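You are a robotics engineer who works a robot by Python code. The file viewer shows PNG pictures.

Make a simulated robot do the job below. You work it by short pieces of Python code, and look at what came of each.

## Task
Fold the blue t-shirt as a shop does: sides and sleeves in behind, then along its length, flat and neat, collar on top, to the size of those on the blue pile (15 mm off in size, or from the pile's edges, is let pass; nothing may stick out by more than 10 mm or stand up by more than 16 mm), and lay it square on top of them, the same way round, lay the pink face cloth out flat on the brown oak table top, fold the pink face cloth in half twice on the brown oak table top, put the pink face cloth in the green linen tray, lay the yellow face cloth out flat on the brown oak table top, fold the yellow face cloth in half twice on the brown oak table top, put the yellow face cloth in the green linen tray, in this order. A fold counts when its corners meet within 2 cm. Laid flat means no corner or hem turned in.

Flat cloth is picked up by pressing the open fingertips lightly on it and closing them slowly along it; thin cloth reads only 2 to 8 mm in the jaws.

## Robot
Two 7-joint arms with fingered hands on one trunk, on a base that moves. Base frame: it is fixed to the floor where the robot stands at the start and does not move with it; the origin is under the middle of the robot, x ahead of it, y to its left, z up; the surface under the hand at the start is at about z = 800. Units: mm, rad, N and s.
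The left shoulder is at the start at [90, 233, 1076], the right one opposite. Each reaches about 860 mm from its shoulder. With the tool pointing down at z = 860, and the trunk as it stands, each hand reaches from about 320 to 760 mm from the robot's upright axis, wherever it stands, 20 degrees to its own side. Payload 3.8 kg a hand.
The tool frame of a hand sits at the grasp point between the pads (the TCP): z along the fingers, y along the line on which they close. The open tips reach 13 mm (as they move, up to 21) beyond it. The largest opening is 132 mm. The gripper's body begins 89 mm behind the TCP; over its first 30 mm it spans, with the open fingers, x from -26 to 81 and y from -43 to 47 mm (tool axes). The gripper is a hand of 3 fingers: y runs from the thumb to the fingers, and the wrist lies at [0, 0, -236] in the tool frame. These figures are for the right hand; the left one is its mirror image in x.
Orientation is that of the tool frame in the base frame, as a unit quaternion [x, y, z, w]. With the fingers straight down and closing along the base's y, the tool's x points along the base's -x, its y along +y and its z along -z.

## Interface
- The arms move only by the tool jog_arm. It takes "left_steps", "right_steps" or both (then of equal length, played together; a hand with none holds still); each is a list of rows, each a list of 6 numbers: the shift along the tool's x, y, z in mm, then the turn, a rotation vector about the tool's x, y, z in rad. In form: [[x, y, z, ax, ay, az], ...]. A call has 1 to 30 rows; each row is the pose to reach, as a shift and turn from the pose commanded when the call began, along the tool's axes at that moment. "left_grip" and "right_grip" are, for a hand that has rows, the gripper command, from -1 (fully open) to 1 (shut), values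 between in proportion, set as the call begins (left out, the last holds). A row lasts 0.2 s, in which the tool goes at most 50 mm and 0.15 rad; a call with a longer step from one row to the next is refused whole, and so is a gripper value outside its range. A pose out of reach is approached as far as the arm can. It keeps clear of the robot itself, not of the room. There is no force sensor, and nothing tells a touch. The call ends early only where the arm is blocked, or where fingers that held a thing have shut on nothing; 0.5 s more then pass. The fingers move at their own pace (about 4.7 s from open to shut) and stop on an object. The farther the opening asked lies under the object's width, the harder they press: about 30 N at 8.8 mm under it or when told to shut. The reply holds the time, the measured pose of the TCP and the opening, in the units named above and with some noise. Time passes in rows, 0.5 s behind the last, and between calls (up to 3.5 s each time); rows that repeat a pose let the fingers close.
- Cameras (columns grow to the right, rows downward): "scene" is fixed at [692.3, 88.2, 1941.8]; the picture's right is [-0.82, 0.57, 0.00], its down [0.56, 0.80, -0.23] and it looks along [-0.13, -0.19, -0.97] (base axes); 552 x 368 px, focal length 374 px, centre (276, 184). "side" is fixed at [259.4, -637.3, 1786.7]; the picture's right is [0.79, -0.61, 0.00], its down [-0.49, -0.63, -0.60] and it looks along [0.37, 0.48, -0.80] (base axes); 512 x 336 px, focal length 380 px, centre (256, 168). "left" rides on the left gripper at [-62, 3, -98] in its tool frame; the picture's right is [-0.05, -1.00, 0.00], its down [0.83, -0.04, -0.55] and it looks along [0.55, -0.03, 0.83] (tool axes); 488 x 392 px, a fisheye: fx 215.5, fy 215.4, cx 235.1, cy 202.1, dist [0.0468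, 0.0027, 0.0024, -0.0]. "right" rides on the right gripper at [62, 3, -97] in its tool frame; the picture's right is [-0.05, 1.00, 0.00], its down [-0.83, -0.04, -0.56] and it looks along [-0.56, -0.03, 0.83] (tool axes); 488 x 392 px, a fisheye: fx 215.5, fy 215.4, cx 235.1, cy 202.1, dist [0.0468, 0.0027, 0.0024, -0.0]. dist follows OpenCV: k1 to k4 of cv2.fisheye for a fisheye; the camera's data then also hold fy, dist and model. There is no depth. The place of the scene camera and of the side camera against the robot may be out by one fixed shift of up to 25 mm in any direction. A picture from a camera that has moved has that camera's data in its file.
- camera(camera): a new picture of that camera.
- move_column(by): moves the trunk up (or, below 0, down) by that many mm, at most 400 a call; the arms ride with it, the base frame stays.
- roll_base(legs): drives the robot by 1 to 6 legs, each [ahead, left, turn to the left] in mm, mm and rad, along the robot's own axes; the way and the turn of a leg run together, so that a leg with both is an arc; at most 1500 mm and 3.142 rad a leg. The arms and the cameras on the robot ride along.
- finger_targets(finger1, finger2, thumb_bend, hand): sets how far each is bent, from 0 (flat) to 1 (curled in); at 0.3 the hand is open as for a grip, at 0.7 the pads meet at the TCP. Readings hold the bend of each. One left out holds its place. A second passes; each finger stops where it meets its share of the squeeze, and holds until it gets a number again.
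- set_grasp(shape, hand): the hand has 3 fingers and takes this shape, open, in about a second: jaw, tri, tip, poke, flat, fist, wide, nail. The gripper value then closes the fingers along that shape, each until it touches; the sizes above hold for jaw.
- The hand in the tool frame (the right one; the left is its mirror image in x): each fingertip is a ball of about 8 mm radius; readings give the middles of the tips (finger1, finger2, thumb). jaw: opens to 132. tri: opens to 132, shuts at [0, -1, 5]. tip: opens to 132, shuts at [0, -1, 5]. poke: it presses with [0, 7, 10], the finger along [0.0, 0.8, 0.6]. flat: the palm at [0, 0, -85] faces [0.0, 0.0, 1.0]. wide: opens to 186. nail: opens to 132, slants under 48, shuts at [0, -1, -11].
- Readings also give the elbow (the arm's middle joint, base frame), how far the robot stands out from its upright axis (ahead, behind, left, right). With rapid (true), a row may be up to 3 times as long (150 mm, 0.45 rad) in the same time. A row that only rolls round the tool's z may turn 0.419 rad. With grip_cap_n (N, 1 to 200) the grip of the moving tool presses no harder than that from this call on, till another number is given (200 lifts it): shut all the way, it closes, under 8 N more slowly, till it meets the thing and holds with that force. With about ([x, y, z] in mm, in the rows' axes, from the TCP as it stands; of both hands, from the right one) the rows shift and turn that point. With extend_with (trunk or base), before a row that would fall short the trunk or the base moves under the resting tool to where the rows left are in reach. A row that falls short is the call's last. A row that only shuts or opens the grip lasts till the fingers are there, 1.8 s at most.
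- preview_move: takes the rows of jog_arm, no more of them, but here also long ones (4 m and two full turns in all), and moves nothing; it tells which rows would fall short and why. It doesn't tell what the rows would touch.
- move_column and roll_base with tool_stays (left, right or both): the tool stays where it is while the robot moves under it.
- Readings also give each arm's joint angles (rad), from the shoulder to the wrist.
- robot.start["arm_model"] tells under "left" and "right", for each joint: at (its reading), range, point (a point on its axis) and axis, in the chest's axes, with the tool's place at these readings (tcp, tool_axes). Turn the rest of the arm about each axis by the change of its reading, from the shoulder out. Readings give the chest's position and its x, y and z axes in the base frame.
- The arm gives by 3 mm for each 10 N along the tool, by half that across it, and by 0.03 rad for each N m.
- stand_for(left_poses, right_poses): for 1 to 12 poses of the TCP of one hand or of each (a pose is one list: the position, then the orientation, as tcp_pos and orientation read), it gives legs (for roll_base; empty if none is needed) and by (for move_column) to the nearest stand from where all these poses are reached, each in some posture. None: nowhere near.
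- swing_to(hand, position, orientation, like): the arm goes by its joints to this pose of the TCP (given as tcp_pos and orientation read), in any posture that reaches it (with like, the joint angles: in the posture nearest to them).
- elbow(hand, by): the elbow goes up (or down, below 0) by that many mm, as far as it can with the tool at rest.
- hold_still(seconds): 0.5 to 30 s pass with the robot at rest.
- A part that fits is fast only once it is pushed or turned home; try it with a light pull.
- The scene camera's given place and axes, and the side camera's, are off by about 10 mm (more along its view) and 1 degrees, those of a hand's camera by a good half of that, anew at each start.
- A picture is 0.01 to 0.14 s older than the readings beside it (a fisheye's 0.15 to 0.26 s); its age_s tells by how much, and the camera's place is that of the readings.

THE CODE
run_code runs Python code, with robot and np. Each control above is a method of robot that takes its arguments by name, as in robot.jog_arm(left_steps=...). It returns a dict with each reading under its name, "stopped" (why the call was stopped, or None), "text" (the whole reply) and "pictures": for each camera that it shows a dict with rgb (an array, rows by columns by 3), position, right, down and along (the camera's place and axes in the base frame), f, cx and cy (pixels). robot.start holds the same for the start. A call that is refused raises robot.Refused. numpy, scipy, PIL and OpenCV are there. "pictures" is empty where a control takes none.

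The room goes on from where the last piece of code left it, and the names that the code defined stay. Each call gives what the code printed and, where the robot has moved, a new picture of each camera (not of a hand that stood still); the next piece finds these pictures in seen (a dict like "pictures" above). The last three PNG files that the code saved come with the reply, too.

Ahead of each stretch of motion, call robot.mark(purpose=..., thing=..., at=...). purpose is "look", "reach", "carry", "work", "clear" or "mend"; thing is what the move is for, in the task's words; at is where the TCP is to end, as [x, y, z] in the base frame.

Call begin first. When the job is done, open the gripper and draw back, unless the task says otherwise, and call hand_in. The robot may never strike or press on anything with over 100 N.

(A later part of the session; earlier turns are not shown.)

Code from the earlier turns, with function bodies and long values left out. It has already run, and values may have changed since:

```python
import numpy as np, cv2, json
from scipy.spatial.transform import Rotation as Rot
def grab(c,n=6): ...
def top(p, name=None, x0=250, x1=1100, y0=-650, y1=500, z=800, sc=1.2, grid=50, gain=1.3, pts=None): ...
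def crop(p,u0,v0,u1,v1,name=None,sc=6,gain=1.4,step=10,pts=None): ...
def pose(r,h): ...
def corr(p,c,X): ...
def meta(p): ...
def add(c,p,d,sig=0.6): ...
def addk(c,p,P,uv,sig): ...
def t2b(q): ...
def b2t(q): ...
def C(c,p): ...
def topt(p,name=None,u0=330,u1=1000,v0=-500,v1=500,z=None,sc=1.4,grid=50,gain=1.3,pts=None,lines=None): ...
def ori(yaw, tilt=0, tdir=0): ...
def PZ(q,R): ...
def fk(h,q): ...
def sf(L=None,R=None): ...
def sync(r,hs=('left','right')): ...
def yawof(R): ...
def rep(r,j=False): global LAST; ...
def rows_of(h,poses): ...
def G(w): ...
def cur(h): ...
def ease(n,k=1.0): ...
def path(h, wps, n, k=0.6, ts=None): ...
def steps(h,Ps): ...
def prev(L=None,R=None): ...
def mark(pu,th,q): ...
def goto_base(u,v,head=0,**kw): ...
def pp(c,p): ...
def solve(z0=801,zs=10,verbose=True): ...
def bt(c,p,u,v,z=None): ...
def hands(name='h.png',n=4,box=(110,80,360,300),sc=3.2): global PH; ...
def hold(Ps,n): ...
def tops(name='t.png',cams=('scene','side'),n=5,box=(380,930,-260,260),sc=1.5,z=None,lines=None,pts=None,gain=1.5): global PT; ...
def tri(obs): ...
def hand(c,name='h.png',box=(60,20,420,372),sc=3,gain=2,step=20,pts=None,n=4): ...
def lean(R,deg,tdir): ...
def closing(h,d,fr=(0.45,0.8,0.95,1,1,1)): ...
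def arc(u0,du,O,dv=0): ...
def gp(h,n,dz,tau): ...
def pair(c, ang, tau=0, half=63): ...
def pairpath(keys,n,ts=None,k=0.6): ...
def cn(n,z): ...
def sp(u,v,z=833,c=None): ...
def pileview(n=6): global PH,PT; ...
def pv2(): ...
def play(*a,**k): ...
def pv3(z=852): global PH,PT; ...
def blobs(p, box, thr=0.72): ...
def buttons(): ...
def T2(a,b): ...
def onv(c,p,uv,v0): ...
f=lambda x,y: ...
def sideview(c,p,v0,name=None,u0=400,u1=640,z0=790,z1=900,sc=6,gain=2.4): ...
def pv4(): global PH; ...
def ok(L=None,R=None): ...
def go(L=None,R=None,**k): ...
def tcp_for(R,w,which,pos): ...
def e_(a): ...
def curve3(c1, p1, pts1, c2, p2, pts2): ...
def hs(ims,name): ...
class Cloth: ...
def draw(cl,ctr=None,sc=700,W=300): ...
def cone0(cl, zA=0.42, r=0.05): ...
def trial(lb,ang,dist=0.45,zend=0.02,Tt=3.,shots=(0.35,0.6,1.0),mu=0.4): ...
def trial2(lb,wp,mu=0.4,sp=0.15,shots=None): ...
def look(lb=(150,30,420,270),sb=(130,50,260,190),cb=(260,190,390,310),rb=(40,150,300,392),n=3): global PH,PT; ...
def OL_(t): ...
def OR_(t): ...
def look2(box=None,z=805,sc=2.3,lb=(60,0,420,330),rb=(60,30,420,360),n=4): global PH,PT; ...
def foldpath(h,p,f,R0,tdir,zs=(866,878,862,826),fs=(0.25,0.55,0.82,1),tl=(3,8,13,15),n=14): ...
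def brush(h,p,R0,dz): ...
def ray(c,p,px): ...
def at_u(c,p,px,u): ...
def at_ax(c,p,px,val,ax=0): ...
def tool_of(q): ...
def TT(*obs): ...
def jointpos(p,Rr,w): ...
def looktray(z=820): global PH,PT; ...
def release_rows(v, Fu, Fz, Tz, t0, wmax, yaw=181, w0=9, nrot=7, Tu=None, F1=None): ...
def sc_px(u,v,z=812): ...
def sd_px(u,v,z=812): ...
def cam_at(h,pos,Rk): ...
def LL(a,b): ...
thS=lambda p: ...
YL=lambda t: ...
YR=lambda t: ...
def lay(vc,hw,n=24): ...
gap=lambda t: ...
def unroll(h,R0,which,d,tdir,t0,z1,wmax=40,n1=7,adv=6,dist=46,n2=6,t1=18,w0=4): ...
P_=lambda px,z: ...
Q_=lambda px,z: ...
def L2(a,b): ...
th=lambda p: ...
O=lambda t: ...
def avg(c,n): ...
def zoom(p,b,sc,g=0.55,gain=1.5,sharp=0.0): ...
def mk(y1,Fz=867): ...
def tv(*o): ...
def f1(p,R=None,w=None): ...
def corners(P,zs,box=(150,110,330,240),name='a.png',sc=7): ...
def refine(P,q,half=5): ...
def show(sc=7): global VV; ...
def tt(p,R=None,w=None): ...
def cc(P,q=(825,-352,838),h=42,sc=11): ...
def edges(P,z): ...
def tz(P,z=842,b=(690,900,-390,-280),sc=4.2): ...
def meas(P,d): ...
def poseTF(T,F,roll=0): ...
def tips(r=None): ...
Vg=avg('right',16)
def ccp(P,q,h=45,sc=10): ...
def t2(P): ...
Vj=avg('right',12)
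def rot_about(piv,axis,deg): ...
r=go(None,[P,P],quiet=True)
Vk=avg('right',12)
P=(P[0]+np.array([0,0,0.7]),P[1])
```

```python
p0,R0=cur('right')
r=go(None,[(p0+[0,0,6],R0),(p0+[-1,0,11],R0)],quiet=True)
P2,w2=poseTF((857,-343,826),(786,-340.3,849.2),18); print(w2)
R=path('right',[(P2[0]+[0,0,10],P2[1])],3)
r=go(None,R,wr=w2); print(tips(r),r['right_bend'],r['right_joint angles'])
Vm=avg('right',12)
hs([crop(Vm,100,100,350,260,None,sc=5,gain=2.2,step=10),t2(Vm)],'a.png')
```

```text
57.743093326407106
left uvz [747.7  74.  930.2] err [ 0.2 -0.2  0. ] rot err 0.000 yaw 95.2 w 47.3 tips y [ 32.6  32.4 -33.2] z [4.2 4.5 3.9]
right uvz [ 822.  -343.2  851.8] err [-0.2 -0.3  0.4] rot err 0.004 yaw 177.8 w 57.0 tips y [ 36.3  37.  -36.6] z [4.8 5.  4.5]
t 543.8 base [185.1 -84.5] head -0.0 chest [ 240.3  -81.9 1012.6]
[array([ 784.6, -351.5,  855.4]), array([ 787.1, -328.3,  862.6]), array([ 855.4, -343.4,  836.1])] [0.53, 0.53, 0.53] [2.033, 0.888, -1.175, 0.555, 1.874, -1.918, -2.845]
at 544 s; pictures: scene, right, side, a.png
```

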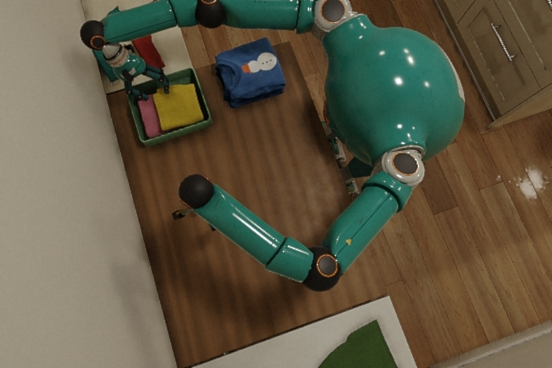

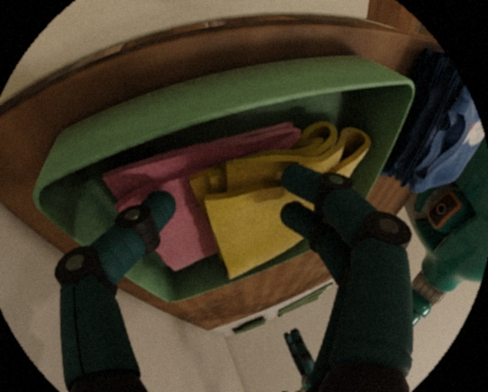

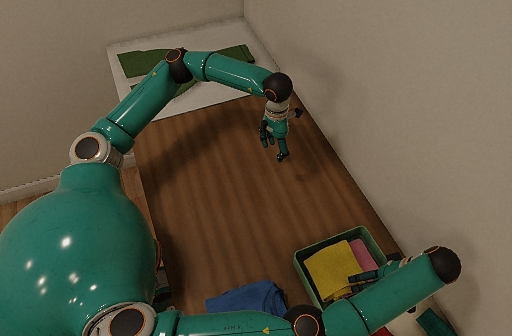

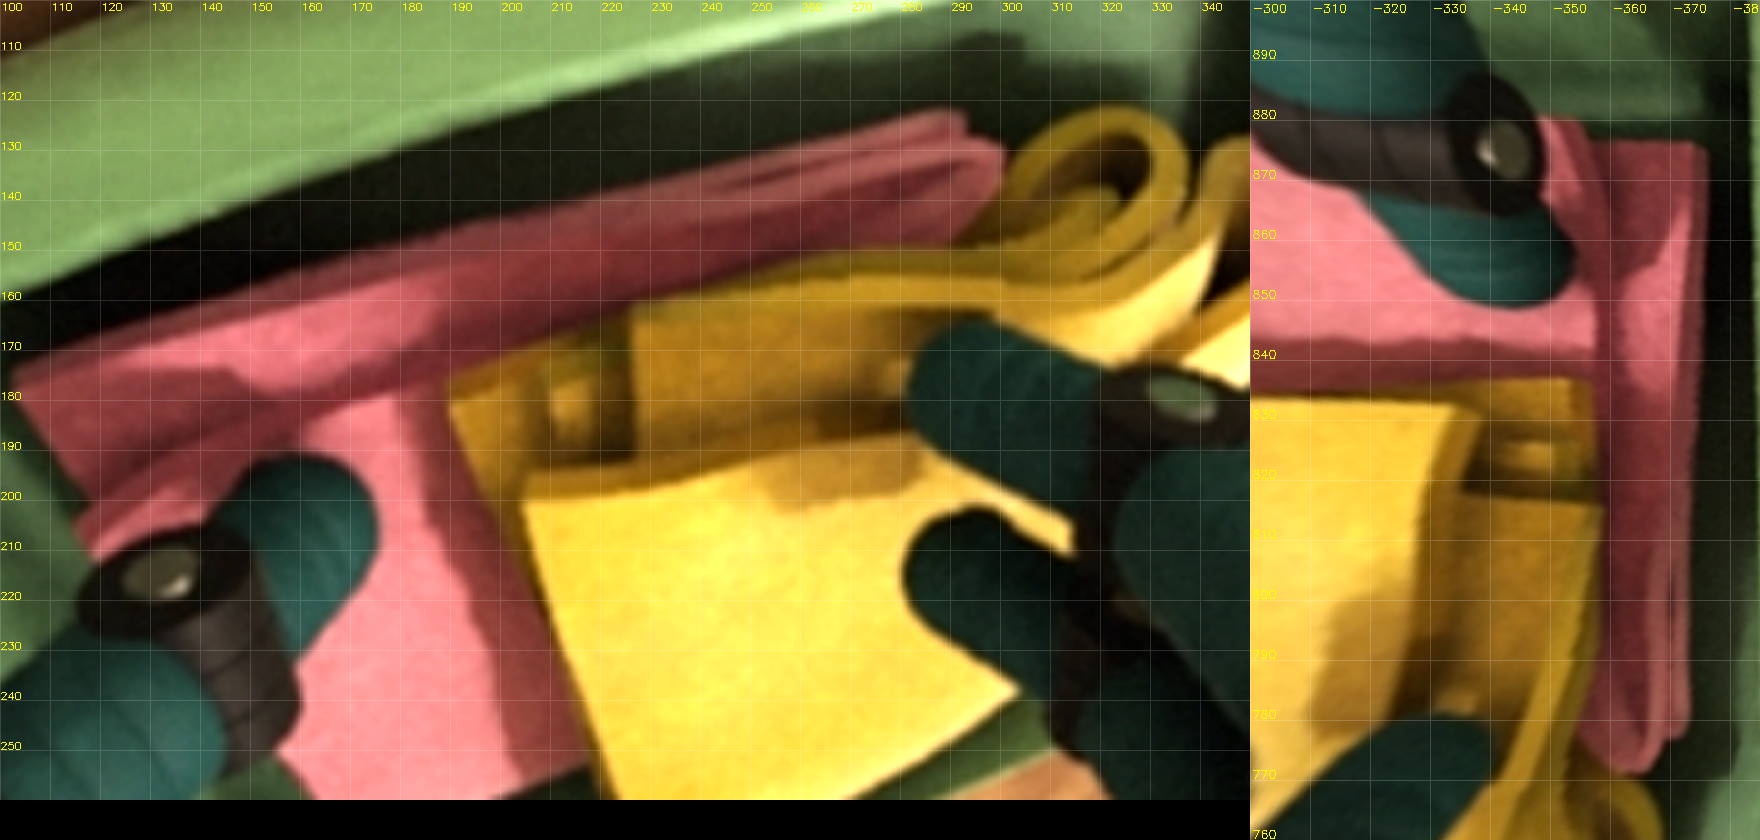

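```python
Vm=avg('right',24)
hs([zoom(Vm,(90,150,250,220),11,gain=1.7)],'a.png')
ZS={'A':835.6,'B':840.6,'C':824.4,'D':829.7}
q=meas(Vm,{'A':((226,163),835.6),'B':((204.5,200.5),840.6),'C':((189,179.5),824.4),'D':((207,173),829.7),'pA':((102,177),817),'pB':((114,206),825)})
print('before'); _=meas(Vg,{'A':((234.5,141),835.6),'B':((212.5,174.5),840.6),'C':((198.5,154.5),824.4),'D':((217.5,150),829.7),'pA':((114.5,153),817),'pB':((124,180),825)})
```

```text
A [ 815.8 -357.2  835.6] {'B': (24.4, 24.9), 'C': (25.6, 28.0), 'D': (13.4, 14.7)}
B [ 832.6 -339.4  840.6] {'C': (6.2, 17.3), 'D': (11.3, 15.7)}
C [ 837.4 -343.3  824.4] {'D': (12.3, 13.4)}
D [ 826.4 -348.8  829.7] {}
pA [ 885.7 -361.3  817. ] {'pB': (17.7, 19.4)}
pB [ 886.9 -343.7  825. ] {}
before
A [ 813.6 -359.5  835.6] {'B': (22.3, 22.8), 'C': (23.6, 26.1), 'D': (12.1, 13.5)}
B [ 829.2 -343.5  840.6] {'C': (6.1, 17.3), 'D': (10.2, 15.0)}
C [ 833.8 -347.4  824.4] {'D': (11.9, 13.0)}
D [ 822.7 -351.4  829.7] {}
pA [ 883.4 -360.3  817. ] {'pB': (15.9, 17.8)}
pB [ 883.3 -344.3  825. ] {}
at 544 s; pictures: a.png
```

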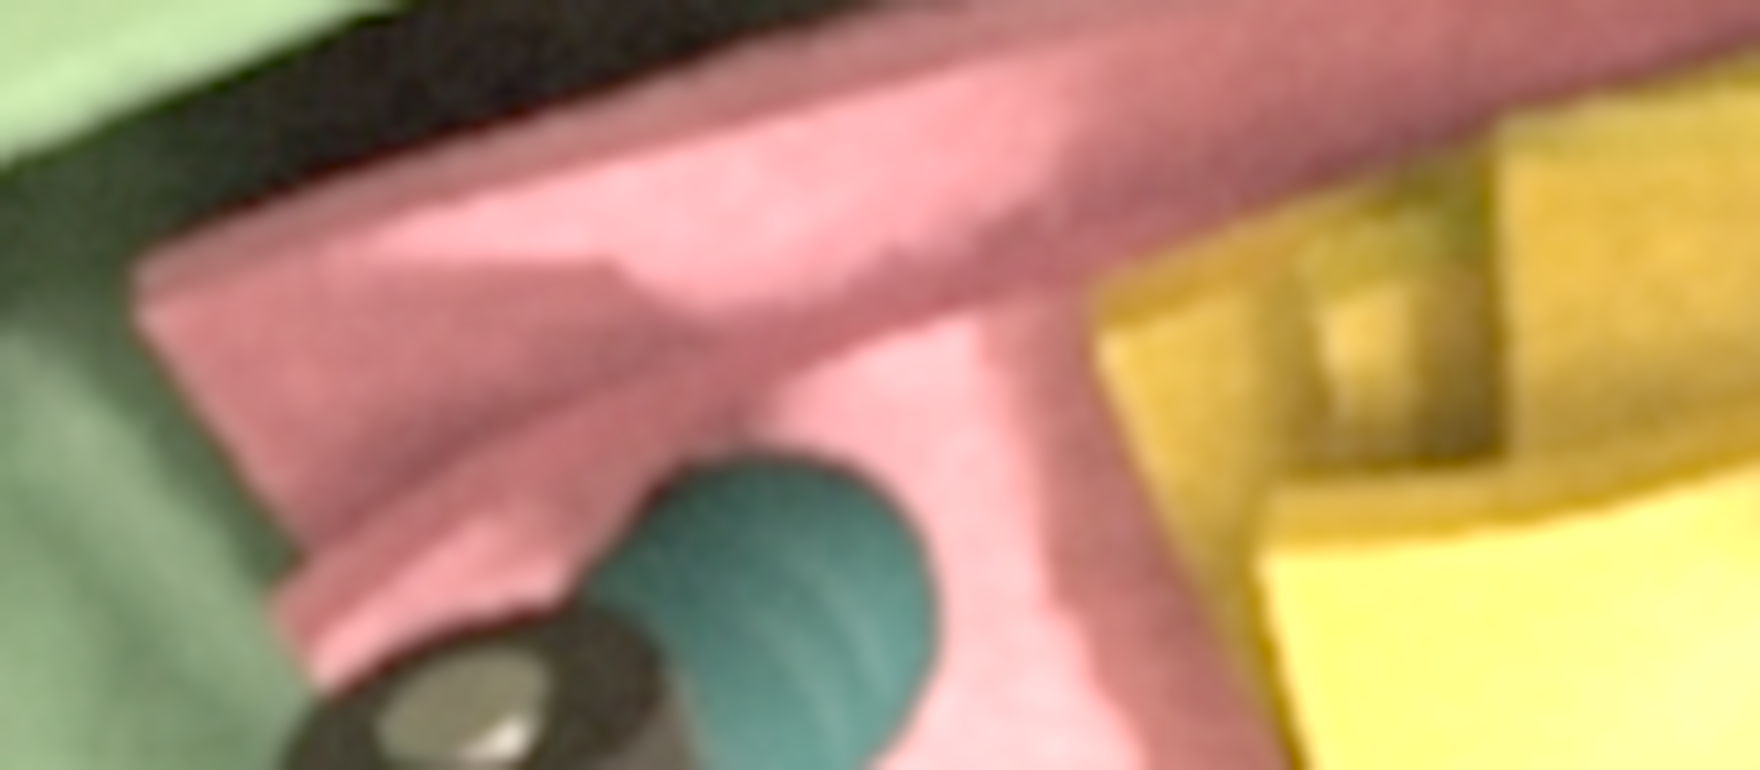

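```python
P3=(P2[0]+np.array([1,3.5,0.3]),P2[1])
r=go(None,path('right',[P3],4,k=.7),quiet=True); print(tips(r))
Vn=avg('right',12)
r=robot.finger_targets(finger1=0.59,hand='right'); LAST=r; print(tips(r),r['right_bend'])
Vo=avg('right',12)
hs([t2(Vn),t2(Vo),crop(Vo,170,130,330,230,None,sc=5,gain=2.2,step=10)],'a.png')
```

```text
[array([ 785.3, -348.7,  845.2]), array([ 787.9, -325.5,  852.4]), array([ 856.1, -340.6,  825.9])]
[array([ 794.5, -349. ,  842.2]), array([ 787.9, -325.4,  852.4]), array([ 856.1, -340.5,  825.9])] [0.58, 0.53, 0.53]
at 546 s; pictures: scene, right, side, a.png
```

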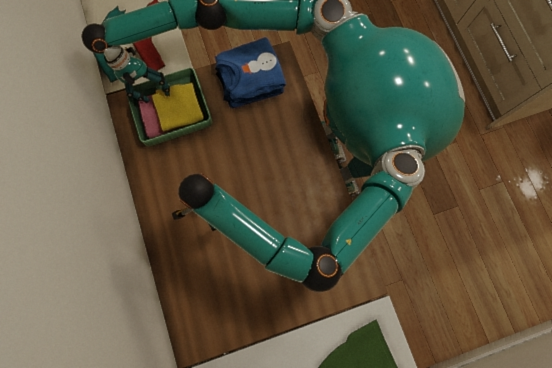

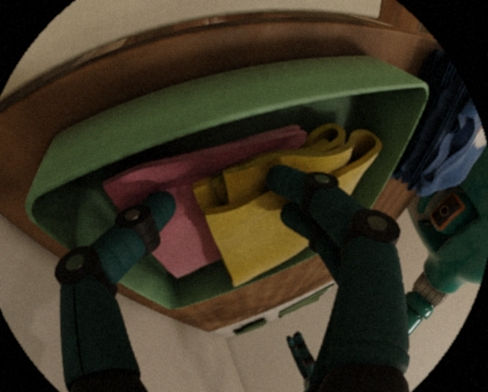

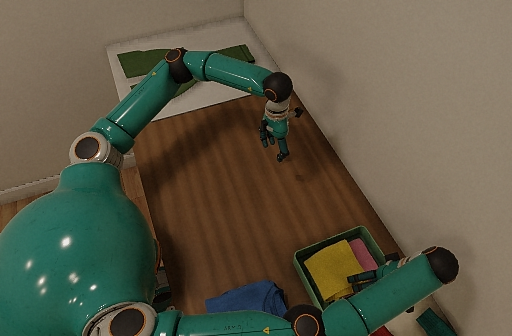

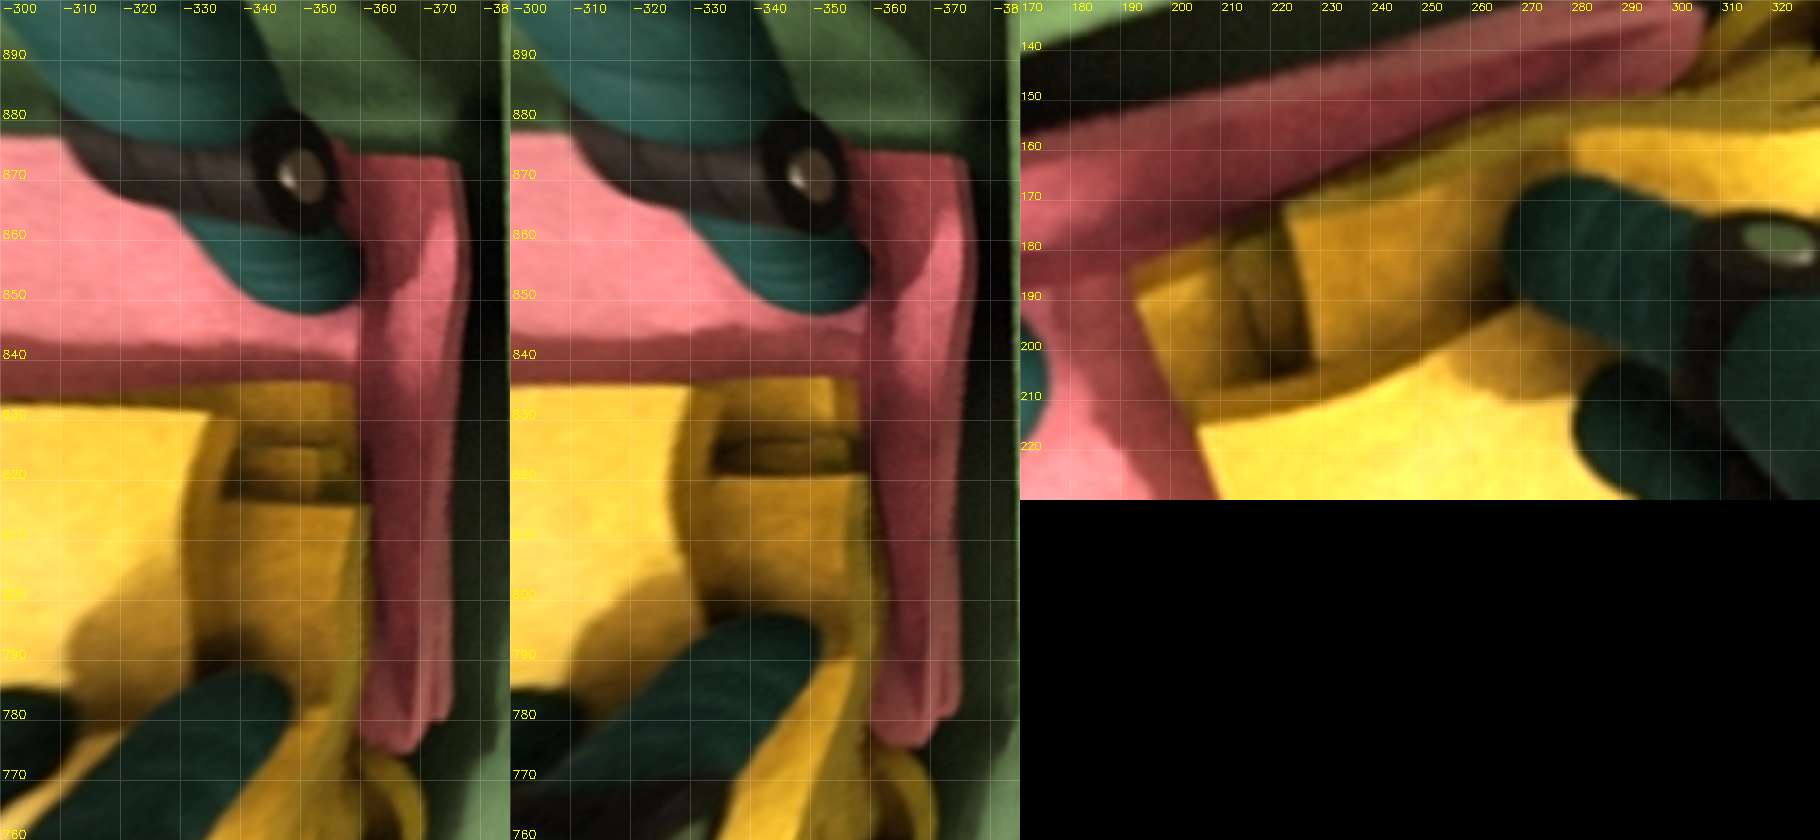

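```python
r=robot.finger_targets(finger1=0.62,hand='right'); LAST=r; print(tips(r),r['right_bend'])
Vp=avg('right',12)
hs([t2(Vo),t2(Vp),crop(Vp,170,130,330,230,None,sc=5,gain=2.2,step=10)],'a.png')
```

```text
[array([ 798.5, -349.5,  840.8]), array([ 787.8, -325.5,  852.5]), array([ 856. , -340.5,  826. ])] [0.61, 0.53, 0.53]
at 547 s; pictures: scene, right, side, a.png
```

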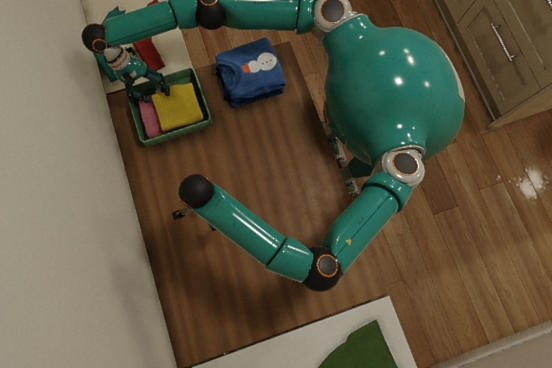

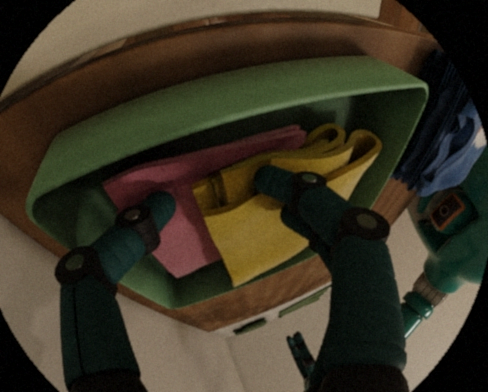

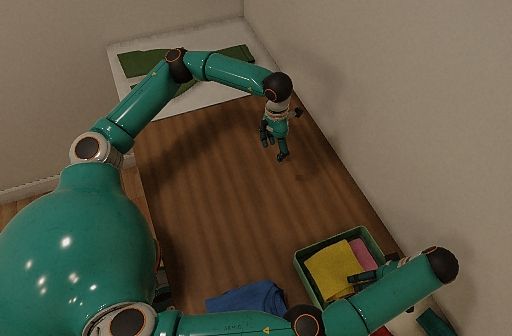

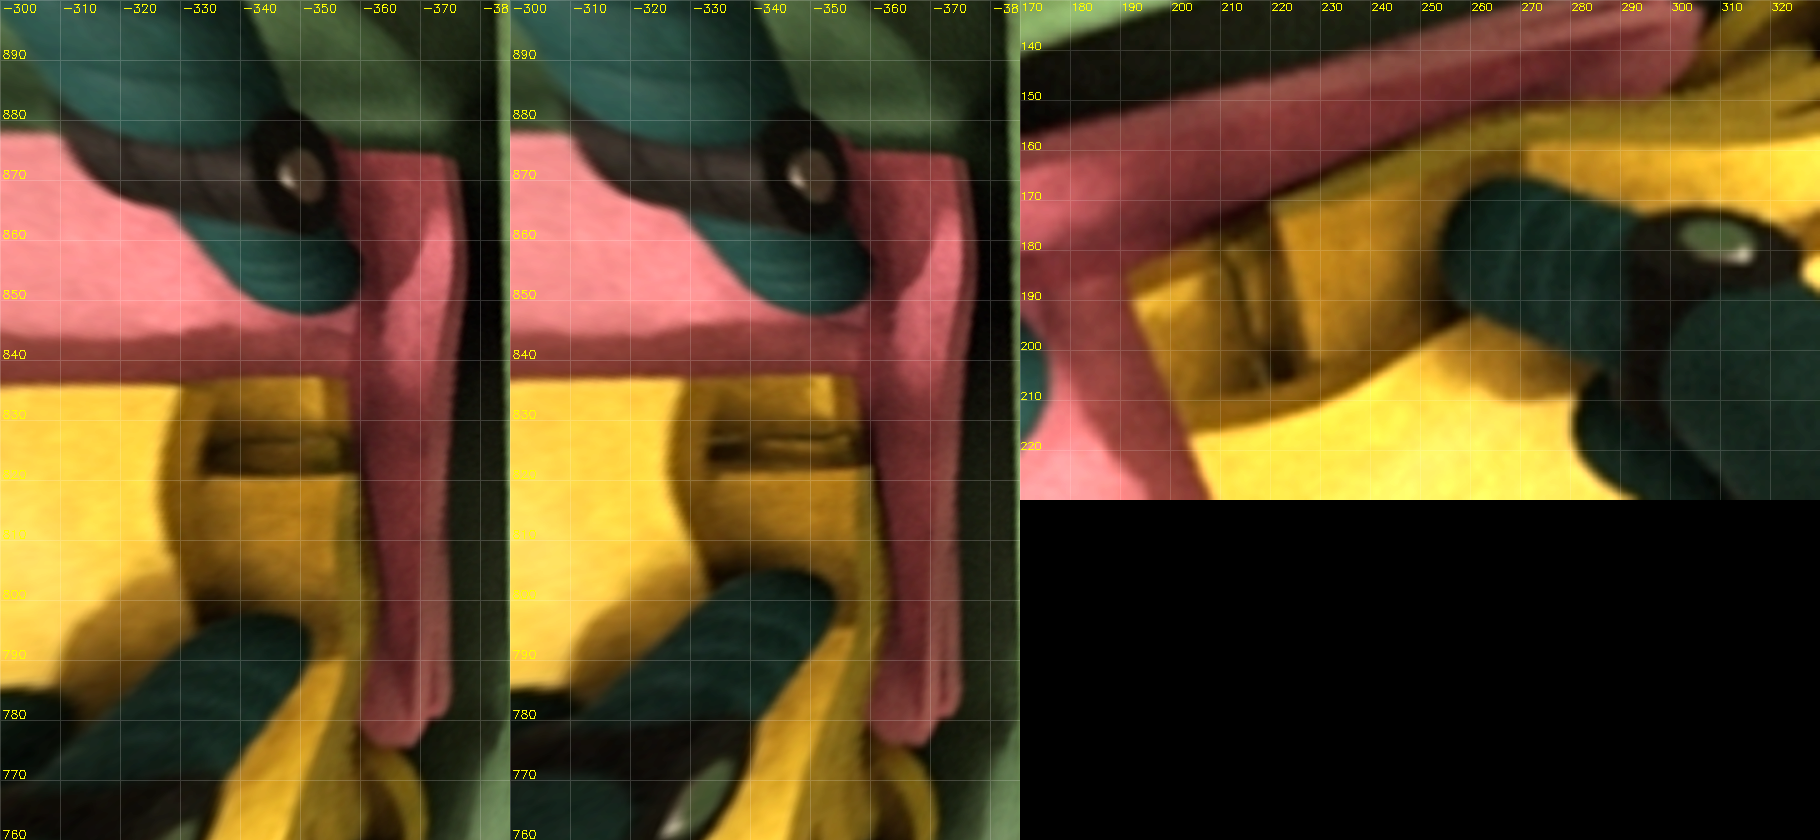

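```python
tp=tips(); ax=tp[2]-tp[0]; ax/=np.linalg.norm(ax)
Pa=rot_about(tp[0],ax,-5); Pb=rot_about(tp[0],ax,-9.5)
r=go(None,[Pa,Pb],quiet=True); print(tips(r))
Vq=avg('right',12)
r=robot.finger_targets(finger2=0.45,hand='right'); LAST=r; print(tips(r),r['right_bend'])
Vr=avg('right',12)
hs([t2(Vq),t2(Vr),crop(Vr,170,120,370,260,None,sc=4.2,gain=2.2,step=10)],'a.png')
```

```text
[array([ 798.9, -349.6,  840.6]), array([ 787. , -324.4,  848.1]), array([ 856.5, -340.8,  826.2])]
[array([ 798.8, -349.4,  840.8]), array([ 775.5, -324.1,  851.6]), array([ 856.5, -340.6,  826.4])] [0.62, 0.45, 0.53]
at 548 s; pictures: scene, right, side, a.png
```

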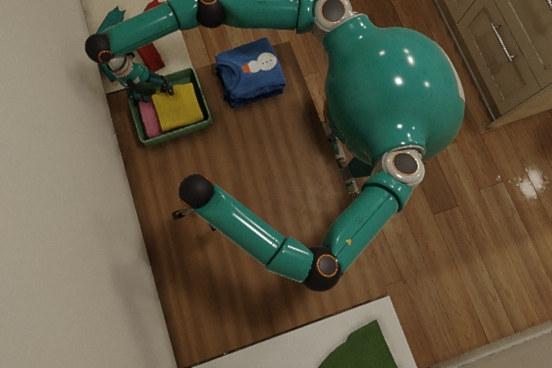

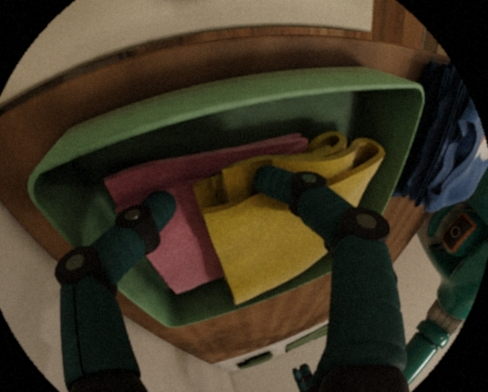

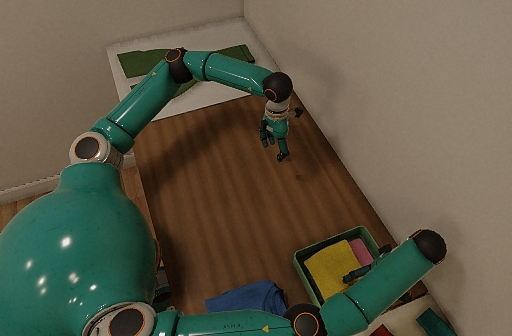

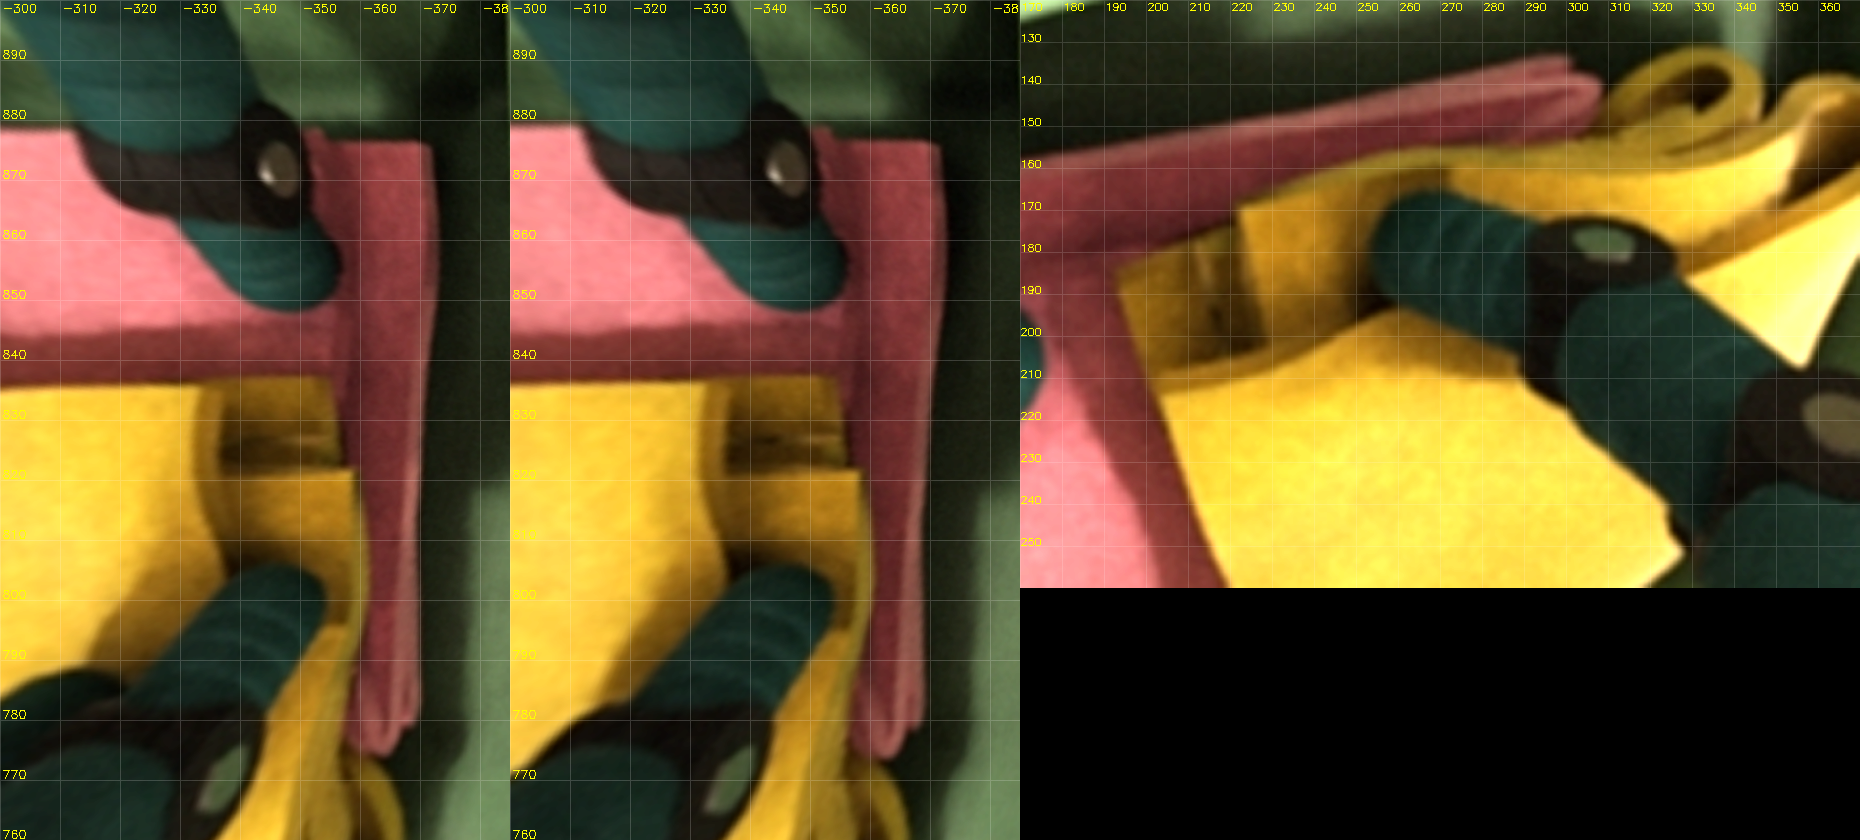

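```python
tp=tips(); ax=tp[2]-tp[0]; ax/=np.linalg.norm(ax)
Pa=rot_about(tp[0],ax,-5); Pb=rot_about(tp[0],ax,-9.5)
r=go(None,[Pa,Pb],quiet=True); print(tips(r))
Vq=avg('right',12)
r=robot.finger_targets(finger2=0.38,hand='right'); LAST=r; print(tips(r),r['right_bend'])
Vr=avg('right',12); Sc=avg('scene',8)
hs([t2(Vq),t2(Vr),crop(Vr,170,120,400,280,None,sc=3.7,gain=2.2,step=10)],'a.png')
hs([zoom(Sc,(135,65,215,145),10,gain=1.3)],'t.png')
```

```text
[array([ 798.8, -349. ,  841.1]), array([ 774.2, -323.4,  847.3]), array([ 856.4, -340. ,  826.6])]
[array([ 798.7, -348.9,  841.1]), array([ 763.4, -322.8,  850. ]), array([ 856.2, -339.9,  826.4])] [0.62, 0.39, 0.53]
at 550 s; pictures: scene, right, side, a.png, t.png
```

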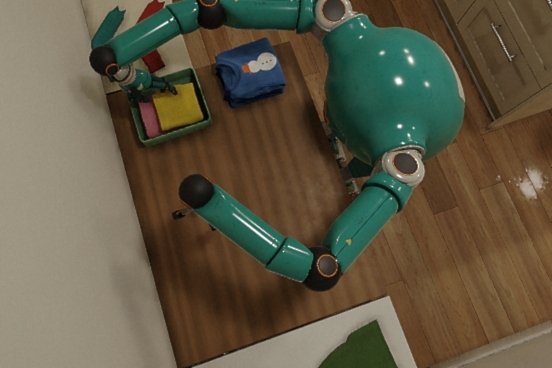

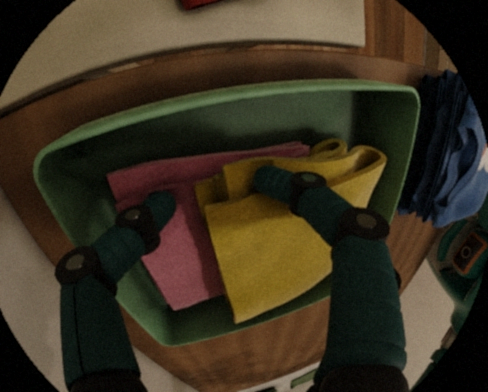

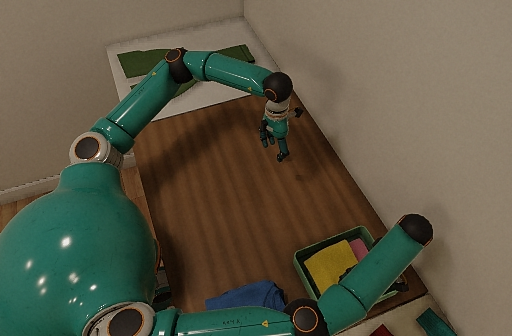

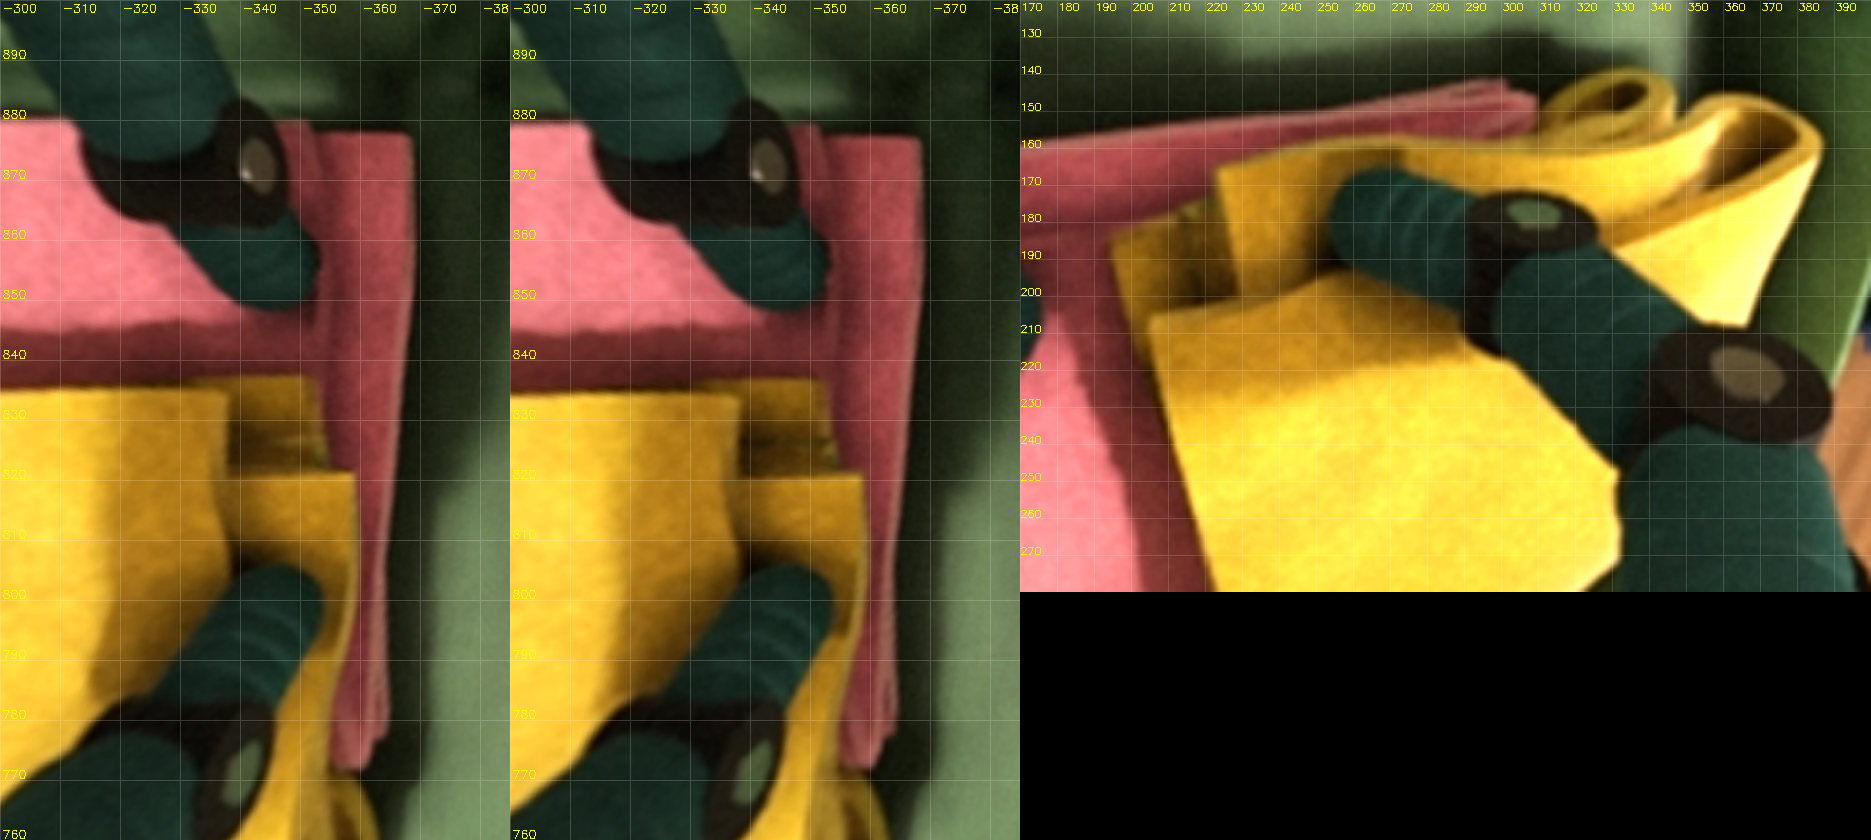

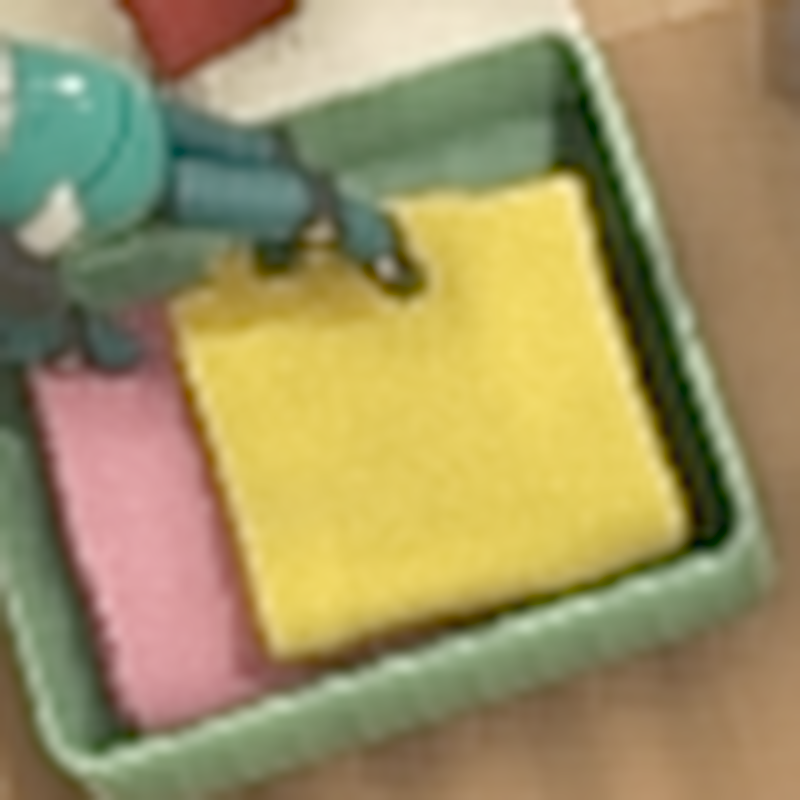

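```python
p0,R0=cur('right'); Pdown=(p0.copy(),R0)
r=go(None,[(p0+[0,0,6],R0),(p0+[0,0,11],R0)],quiet=True)
r=robot.finger_targets(finger1=0.52,finger2=0.3,hand='right'); LAST=r; print(tips(r),r['right_bend'])
Vs=avg('right',20)
hs([t2(Vs),crop(Vs,95,140,255,220,None,sc=8.4,gain=2.4,step=10)],'a.png')
```

```text
[array([ 784.6, -347.8,  853.7]), array([ 757. , -322.5,  859.6]), array([ 856.4, -339.8,  836.3])] [0.52, 0.34, 0.53]
at 552 s; pictures: scene, right, side, a.png
```

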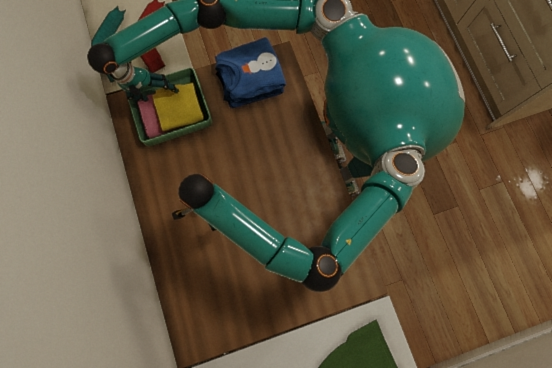

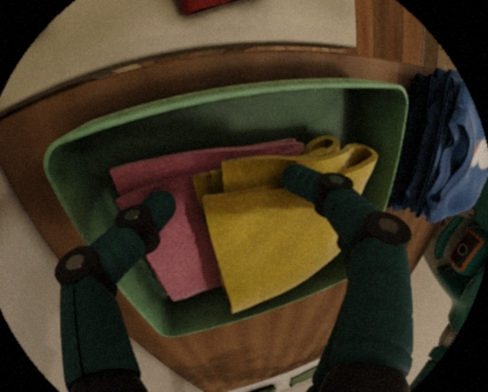

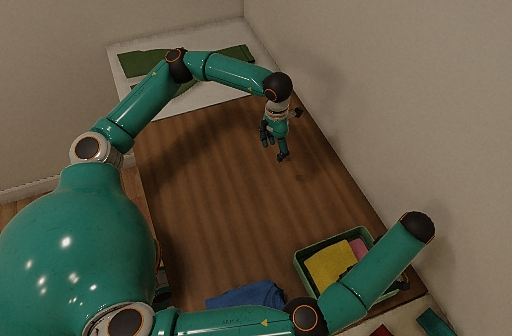

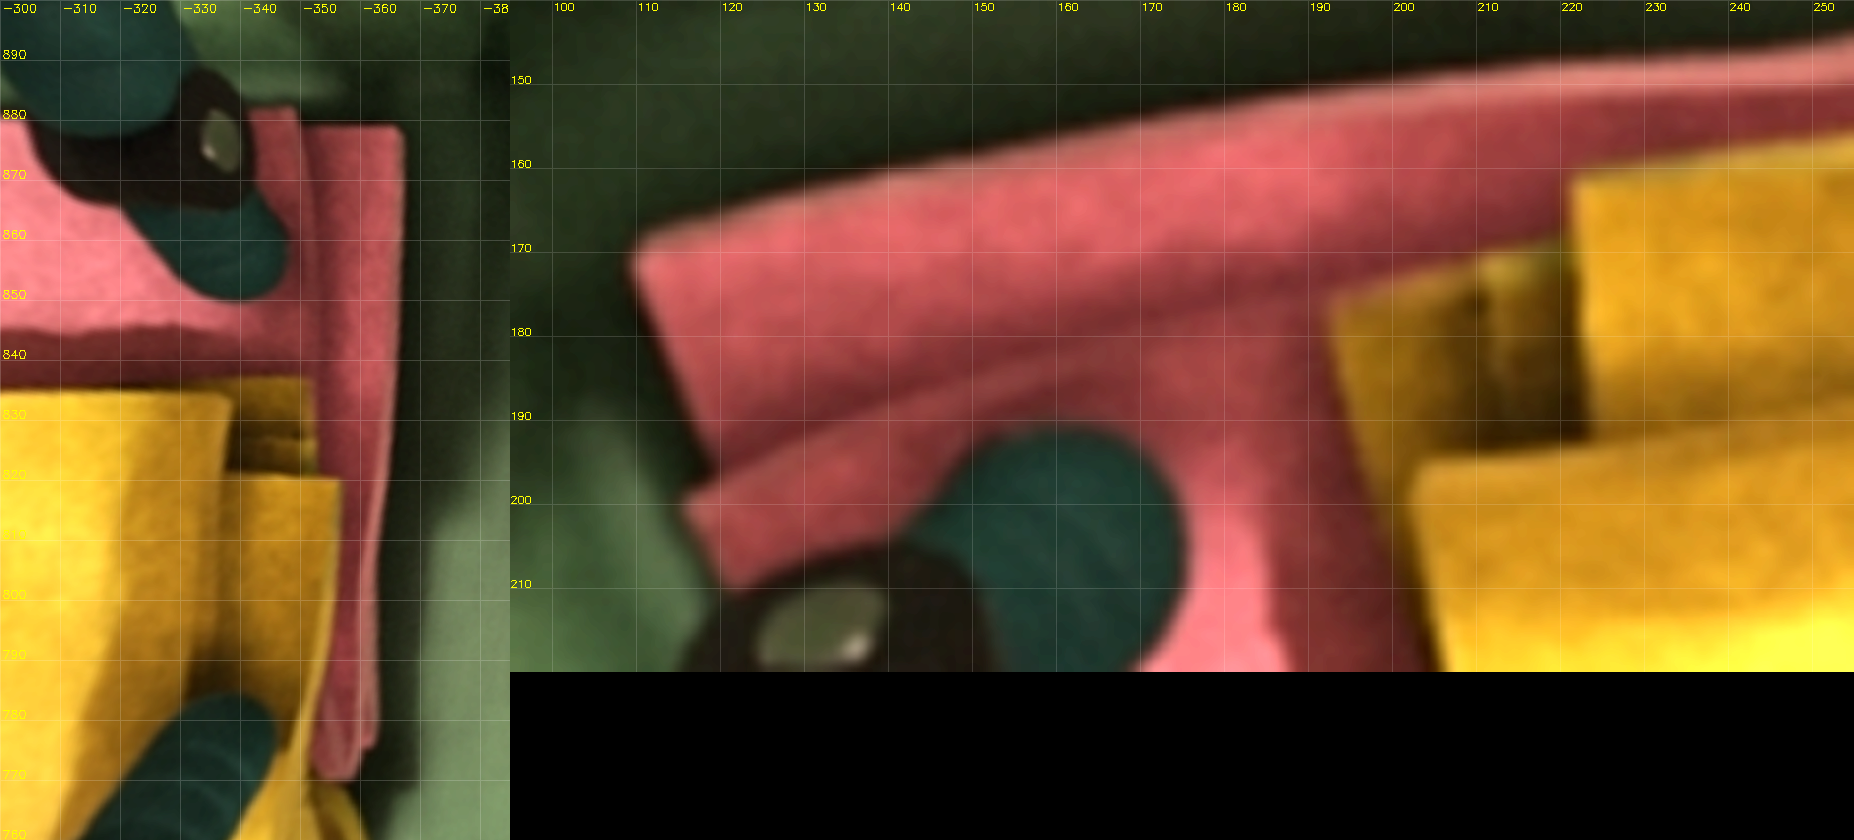

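```python
q=meas(Vs,{'A':((221.5,162),835.6),'B':((202.3,198),840.6),'C':((192.3,177),824.4),'D':((211,173),829.7),'pA':((109.5,171),817),'pB':((115.5,201),825)})
print(b2t(Vs['position']))
```

```text
A [ 820.1 -356.1  835.6] {'B': (21.7, 22.2), 'C': (19.9, 22.9), 'D': (9.9, 11.6)}
B [ 834.3 -339.8  840.6] {'C': (6.7, 17.5), 'D': (11.8, 16.0)}
C [ 837.2 -345.9  824.4] {'D': (11.3, 12.5)}
D [ 826.2 -348.3  829.7] {}
pA [ 886.6 -359.6  817. ] {'pB': (16.9, 18.7)}
pB [ 887.3 -342.7  825. ] {}
[ 839.8 -400.2  945.4]
at 552 s; pictures: none, as the robot has not moved
```

```python
Pst=(P3[0]+np.array([0,-0.8,0]),P3[1])
r=go(None,path('right',[(Pst[0]+[0,0,8],Pst[1]),Pst],6,k=.6,ts=(0,3.5,6)),wr=57.5,quiet=True); print(tips(r),r['right_bend'])
Vn=avg('right',12)
r=robot.finger_targets(finger1=0.60,hand='right'); LAST=r; print(tips(r),r['right_bend'])
Vo=avg('right',12)
hs([t2(Vn),t2(Vo),crop(Vo,170,130,330,230,None,sc=5,gain=2.2,step=10)],'a.png')
```

```text
[array([ 785.4, -349.1,  845.3]), array([ 786.9, -326.8,  851.8]), array([ 856.3, -340.9,  826.5])] [0.53, 0.52, 0.53]
[array([ 795.2, -349.7,  842.8]), array([ 788. , -326.8,  853.5]), array([ 856.2, -341. ,  826.6])] [0.59, 0.52, 0.53]
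at 555 s; pictures: scene, right, side, a.png
```

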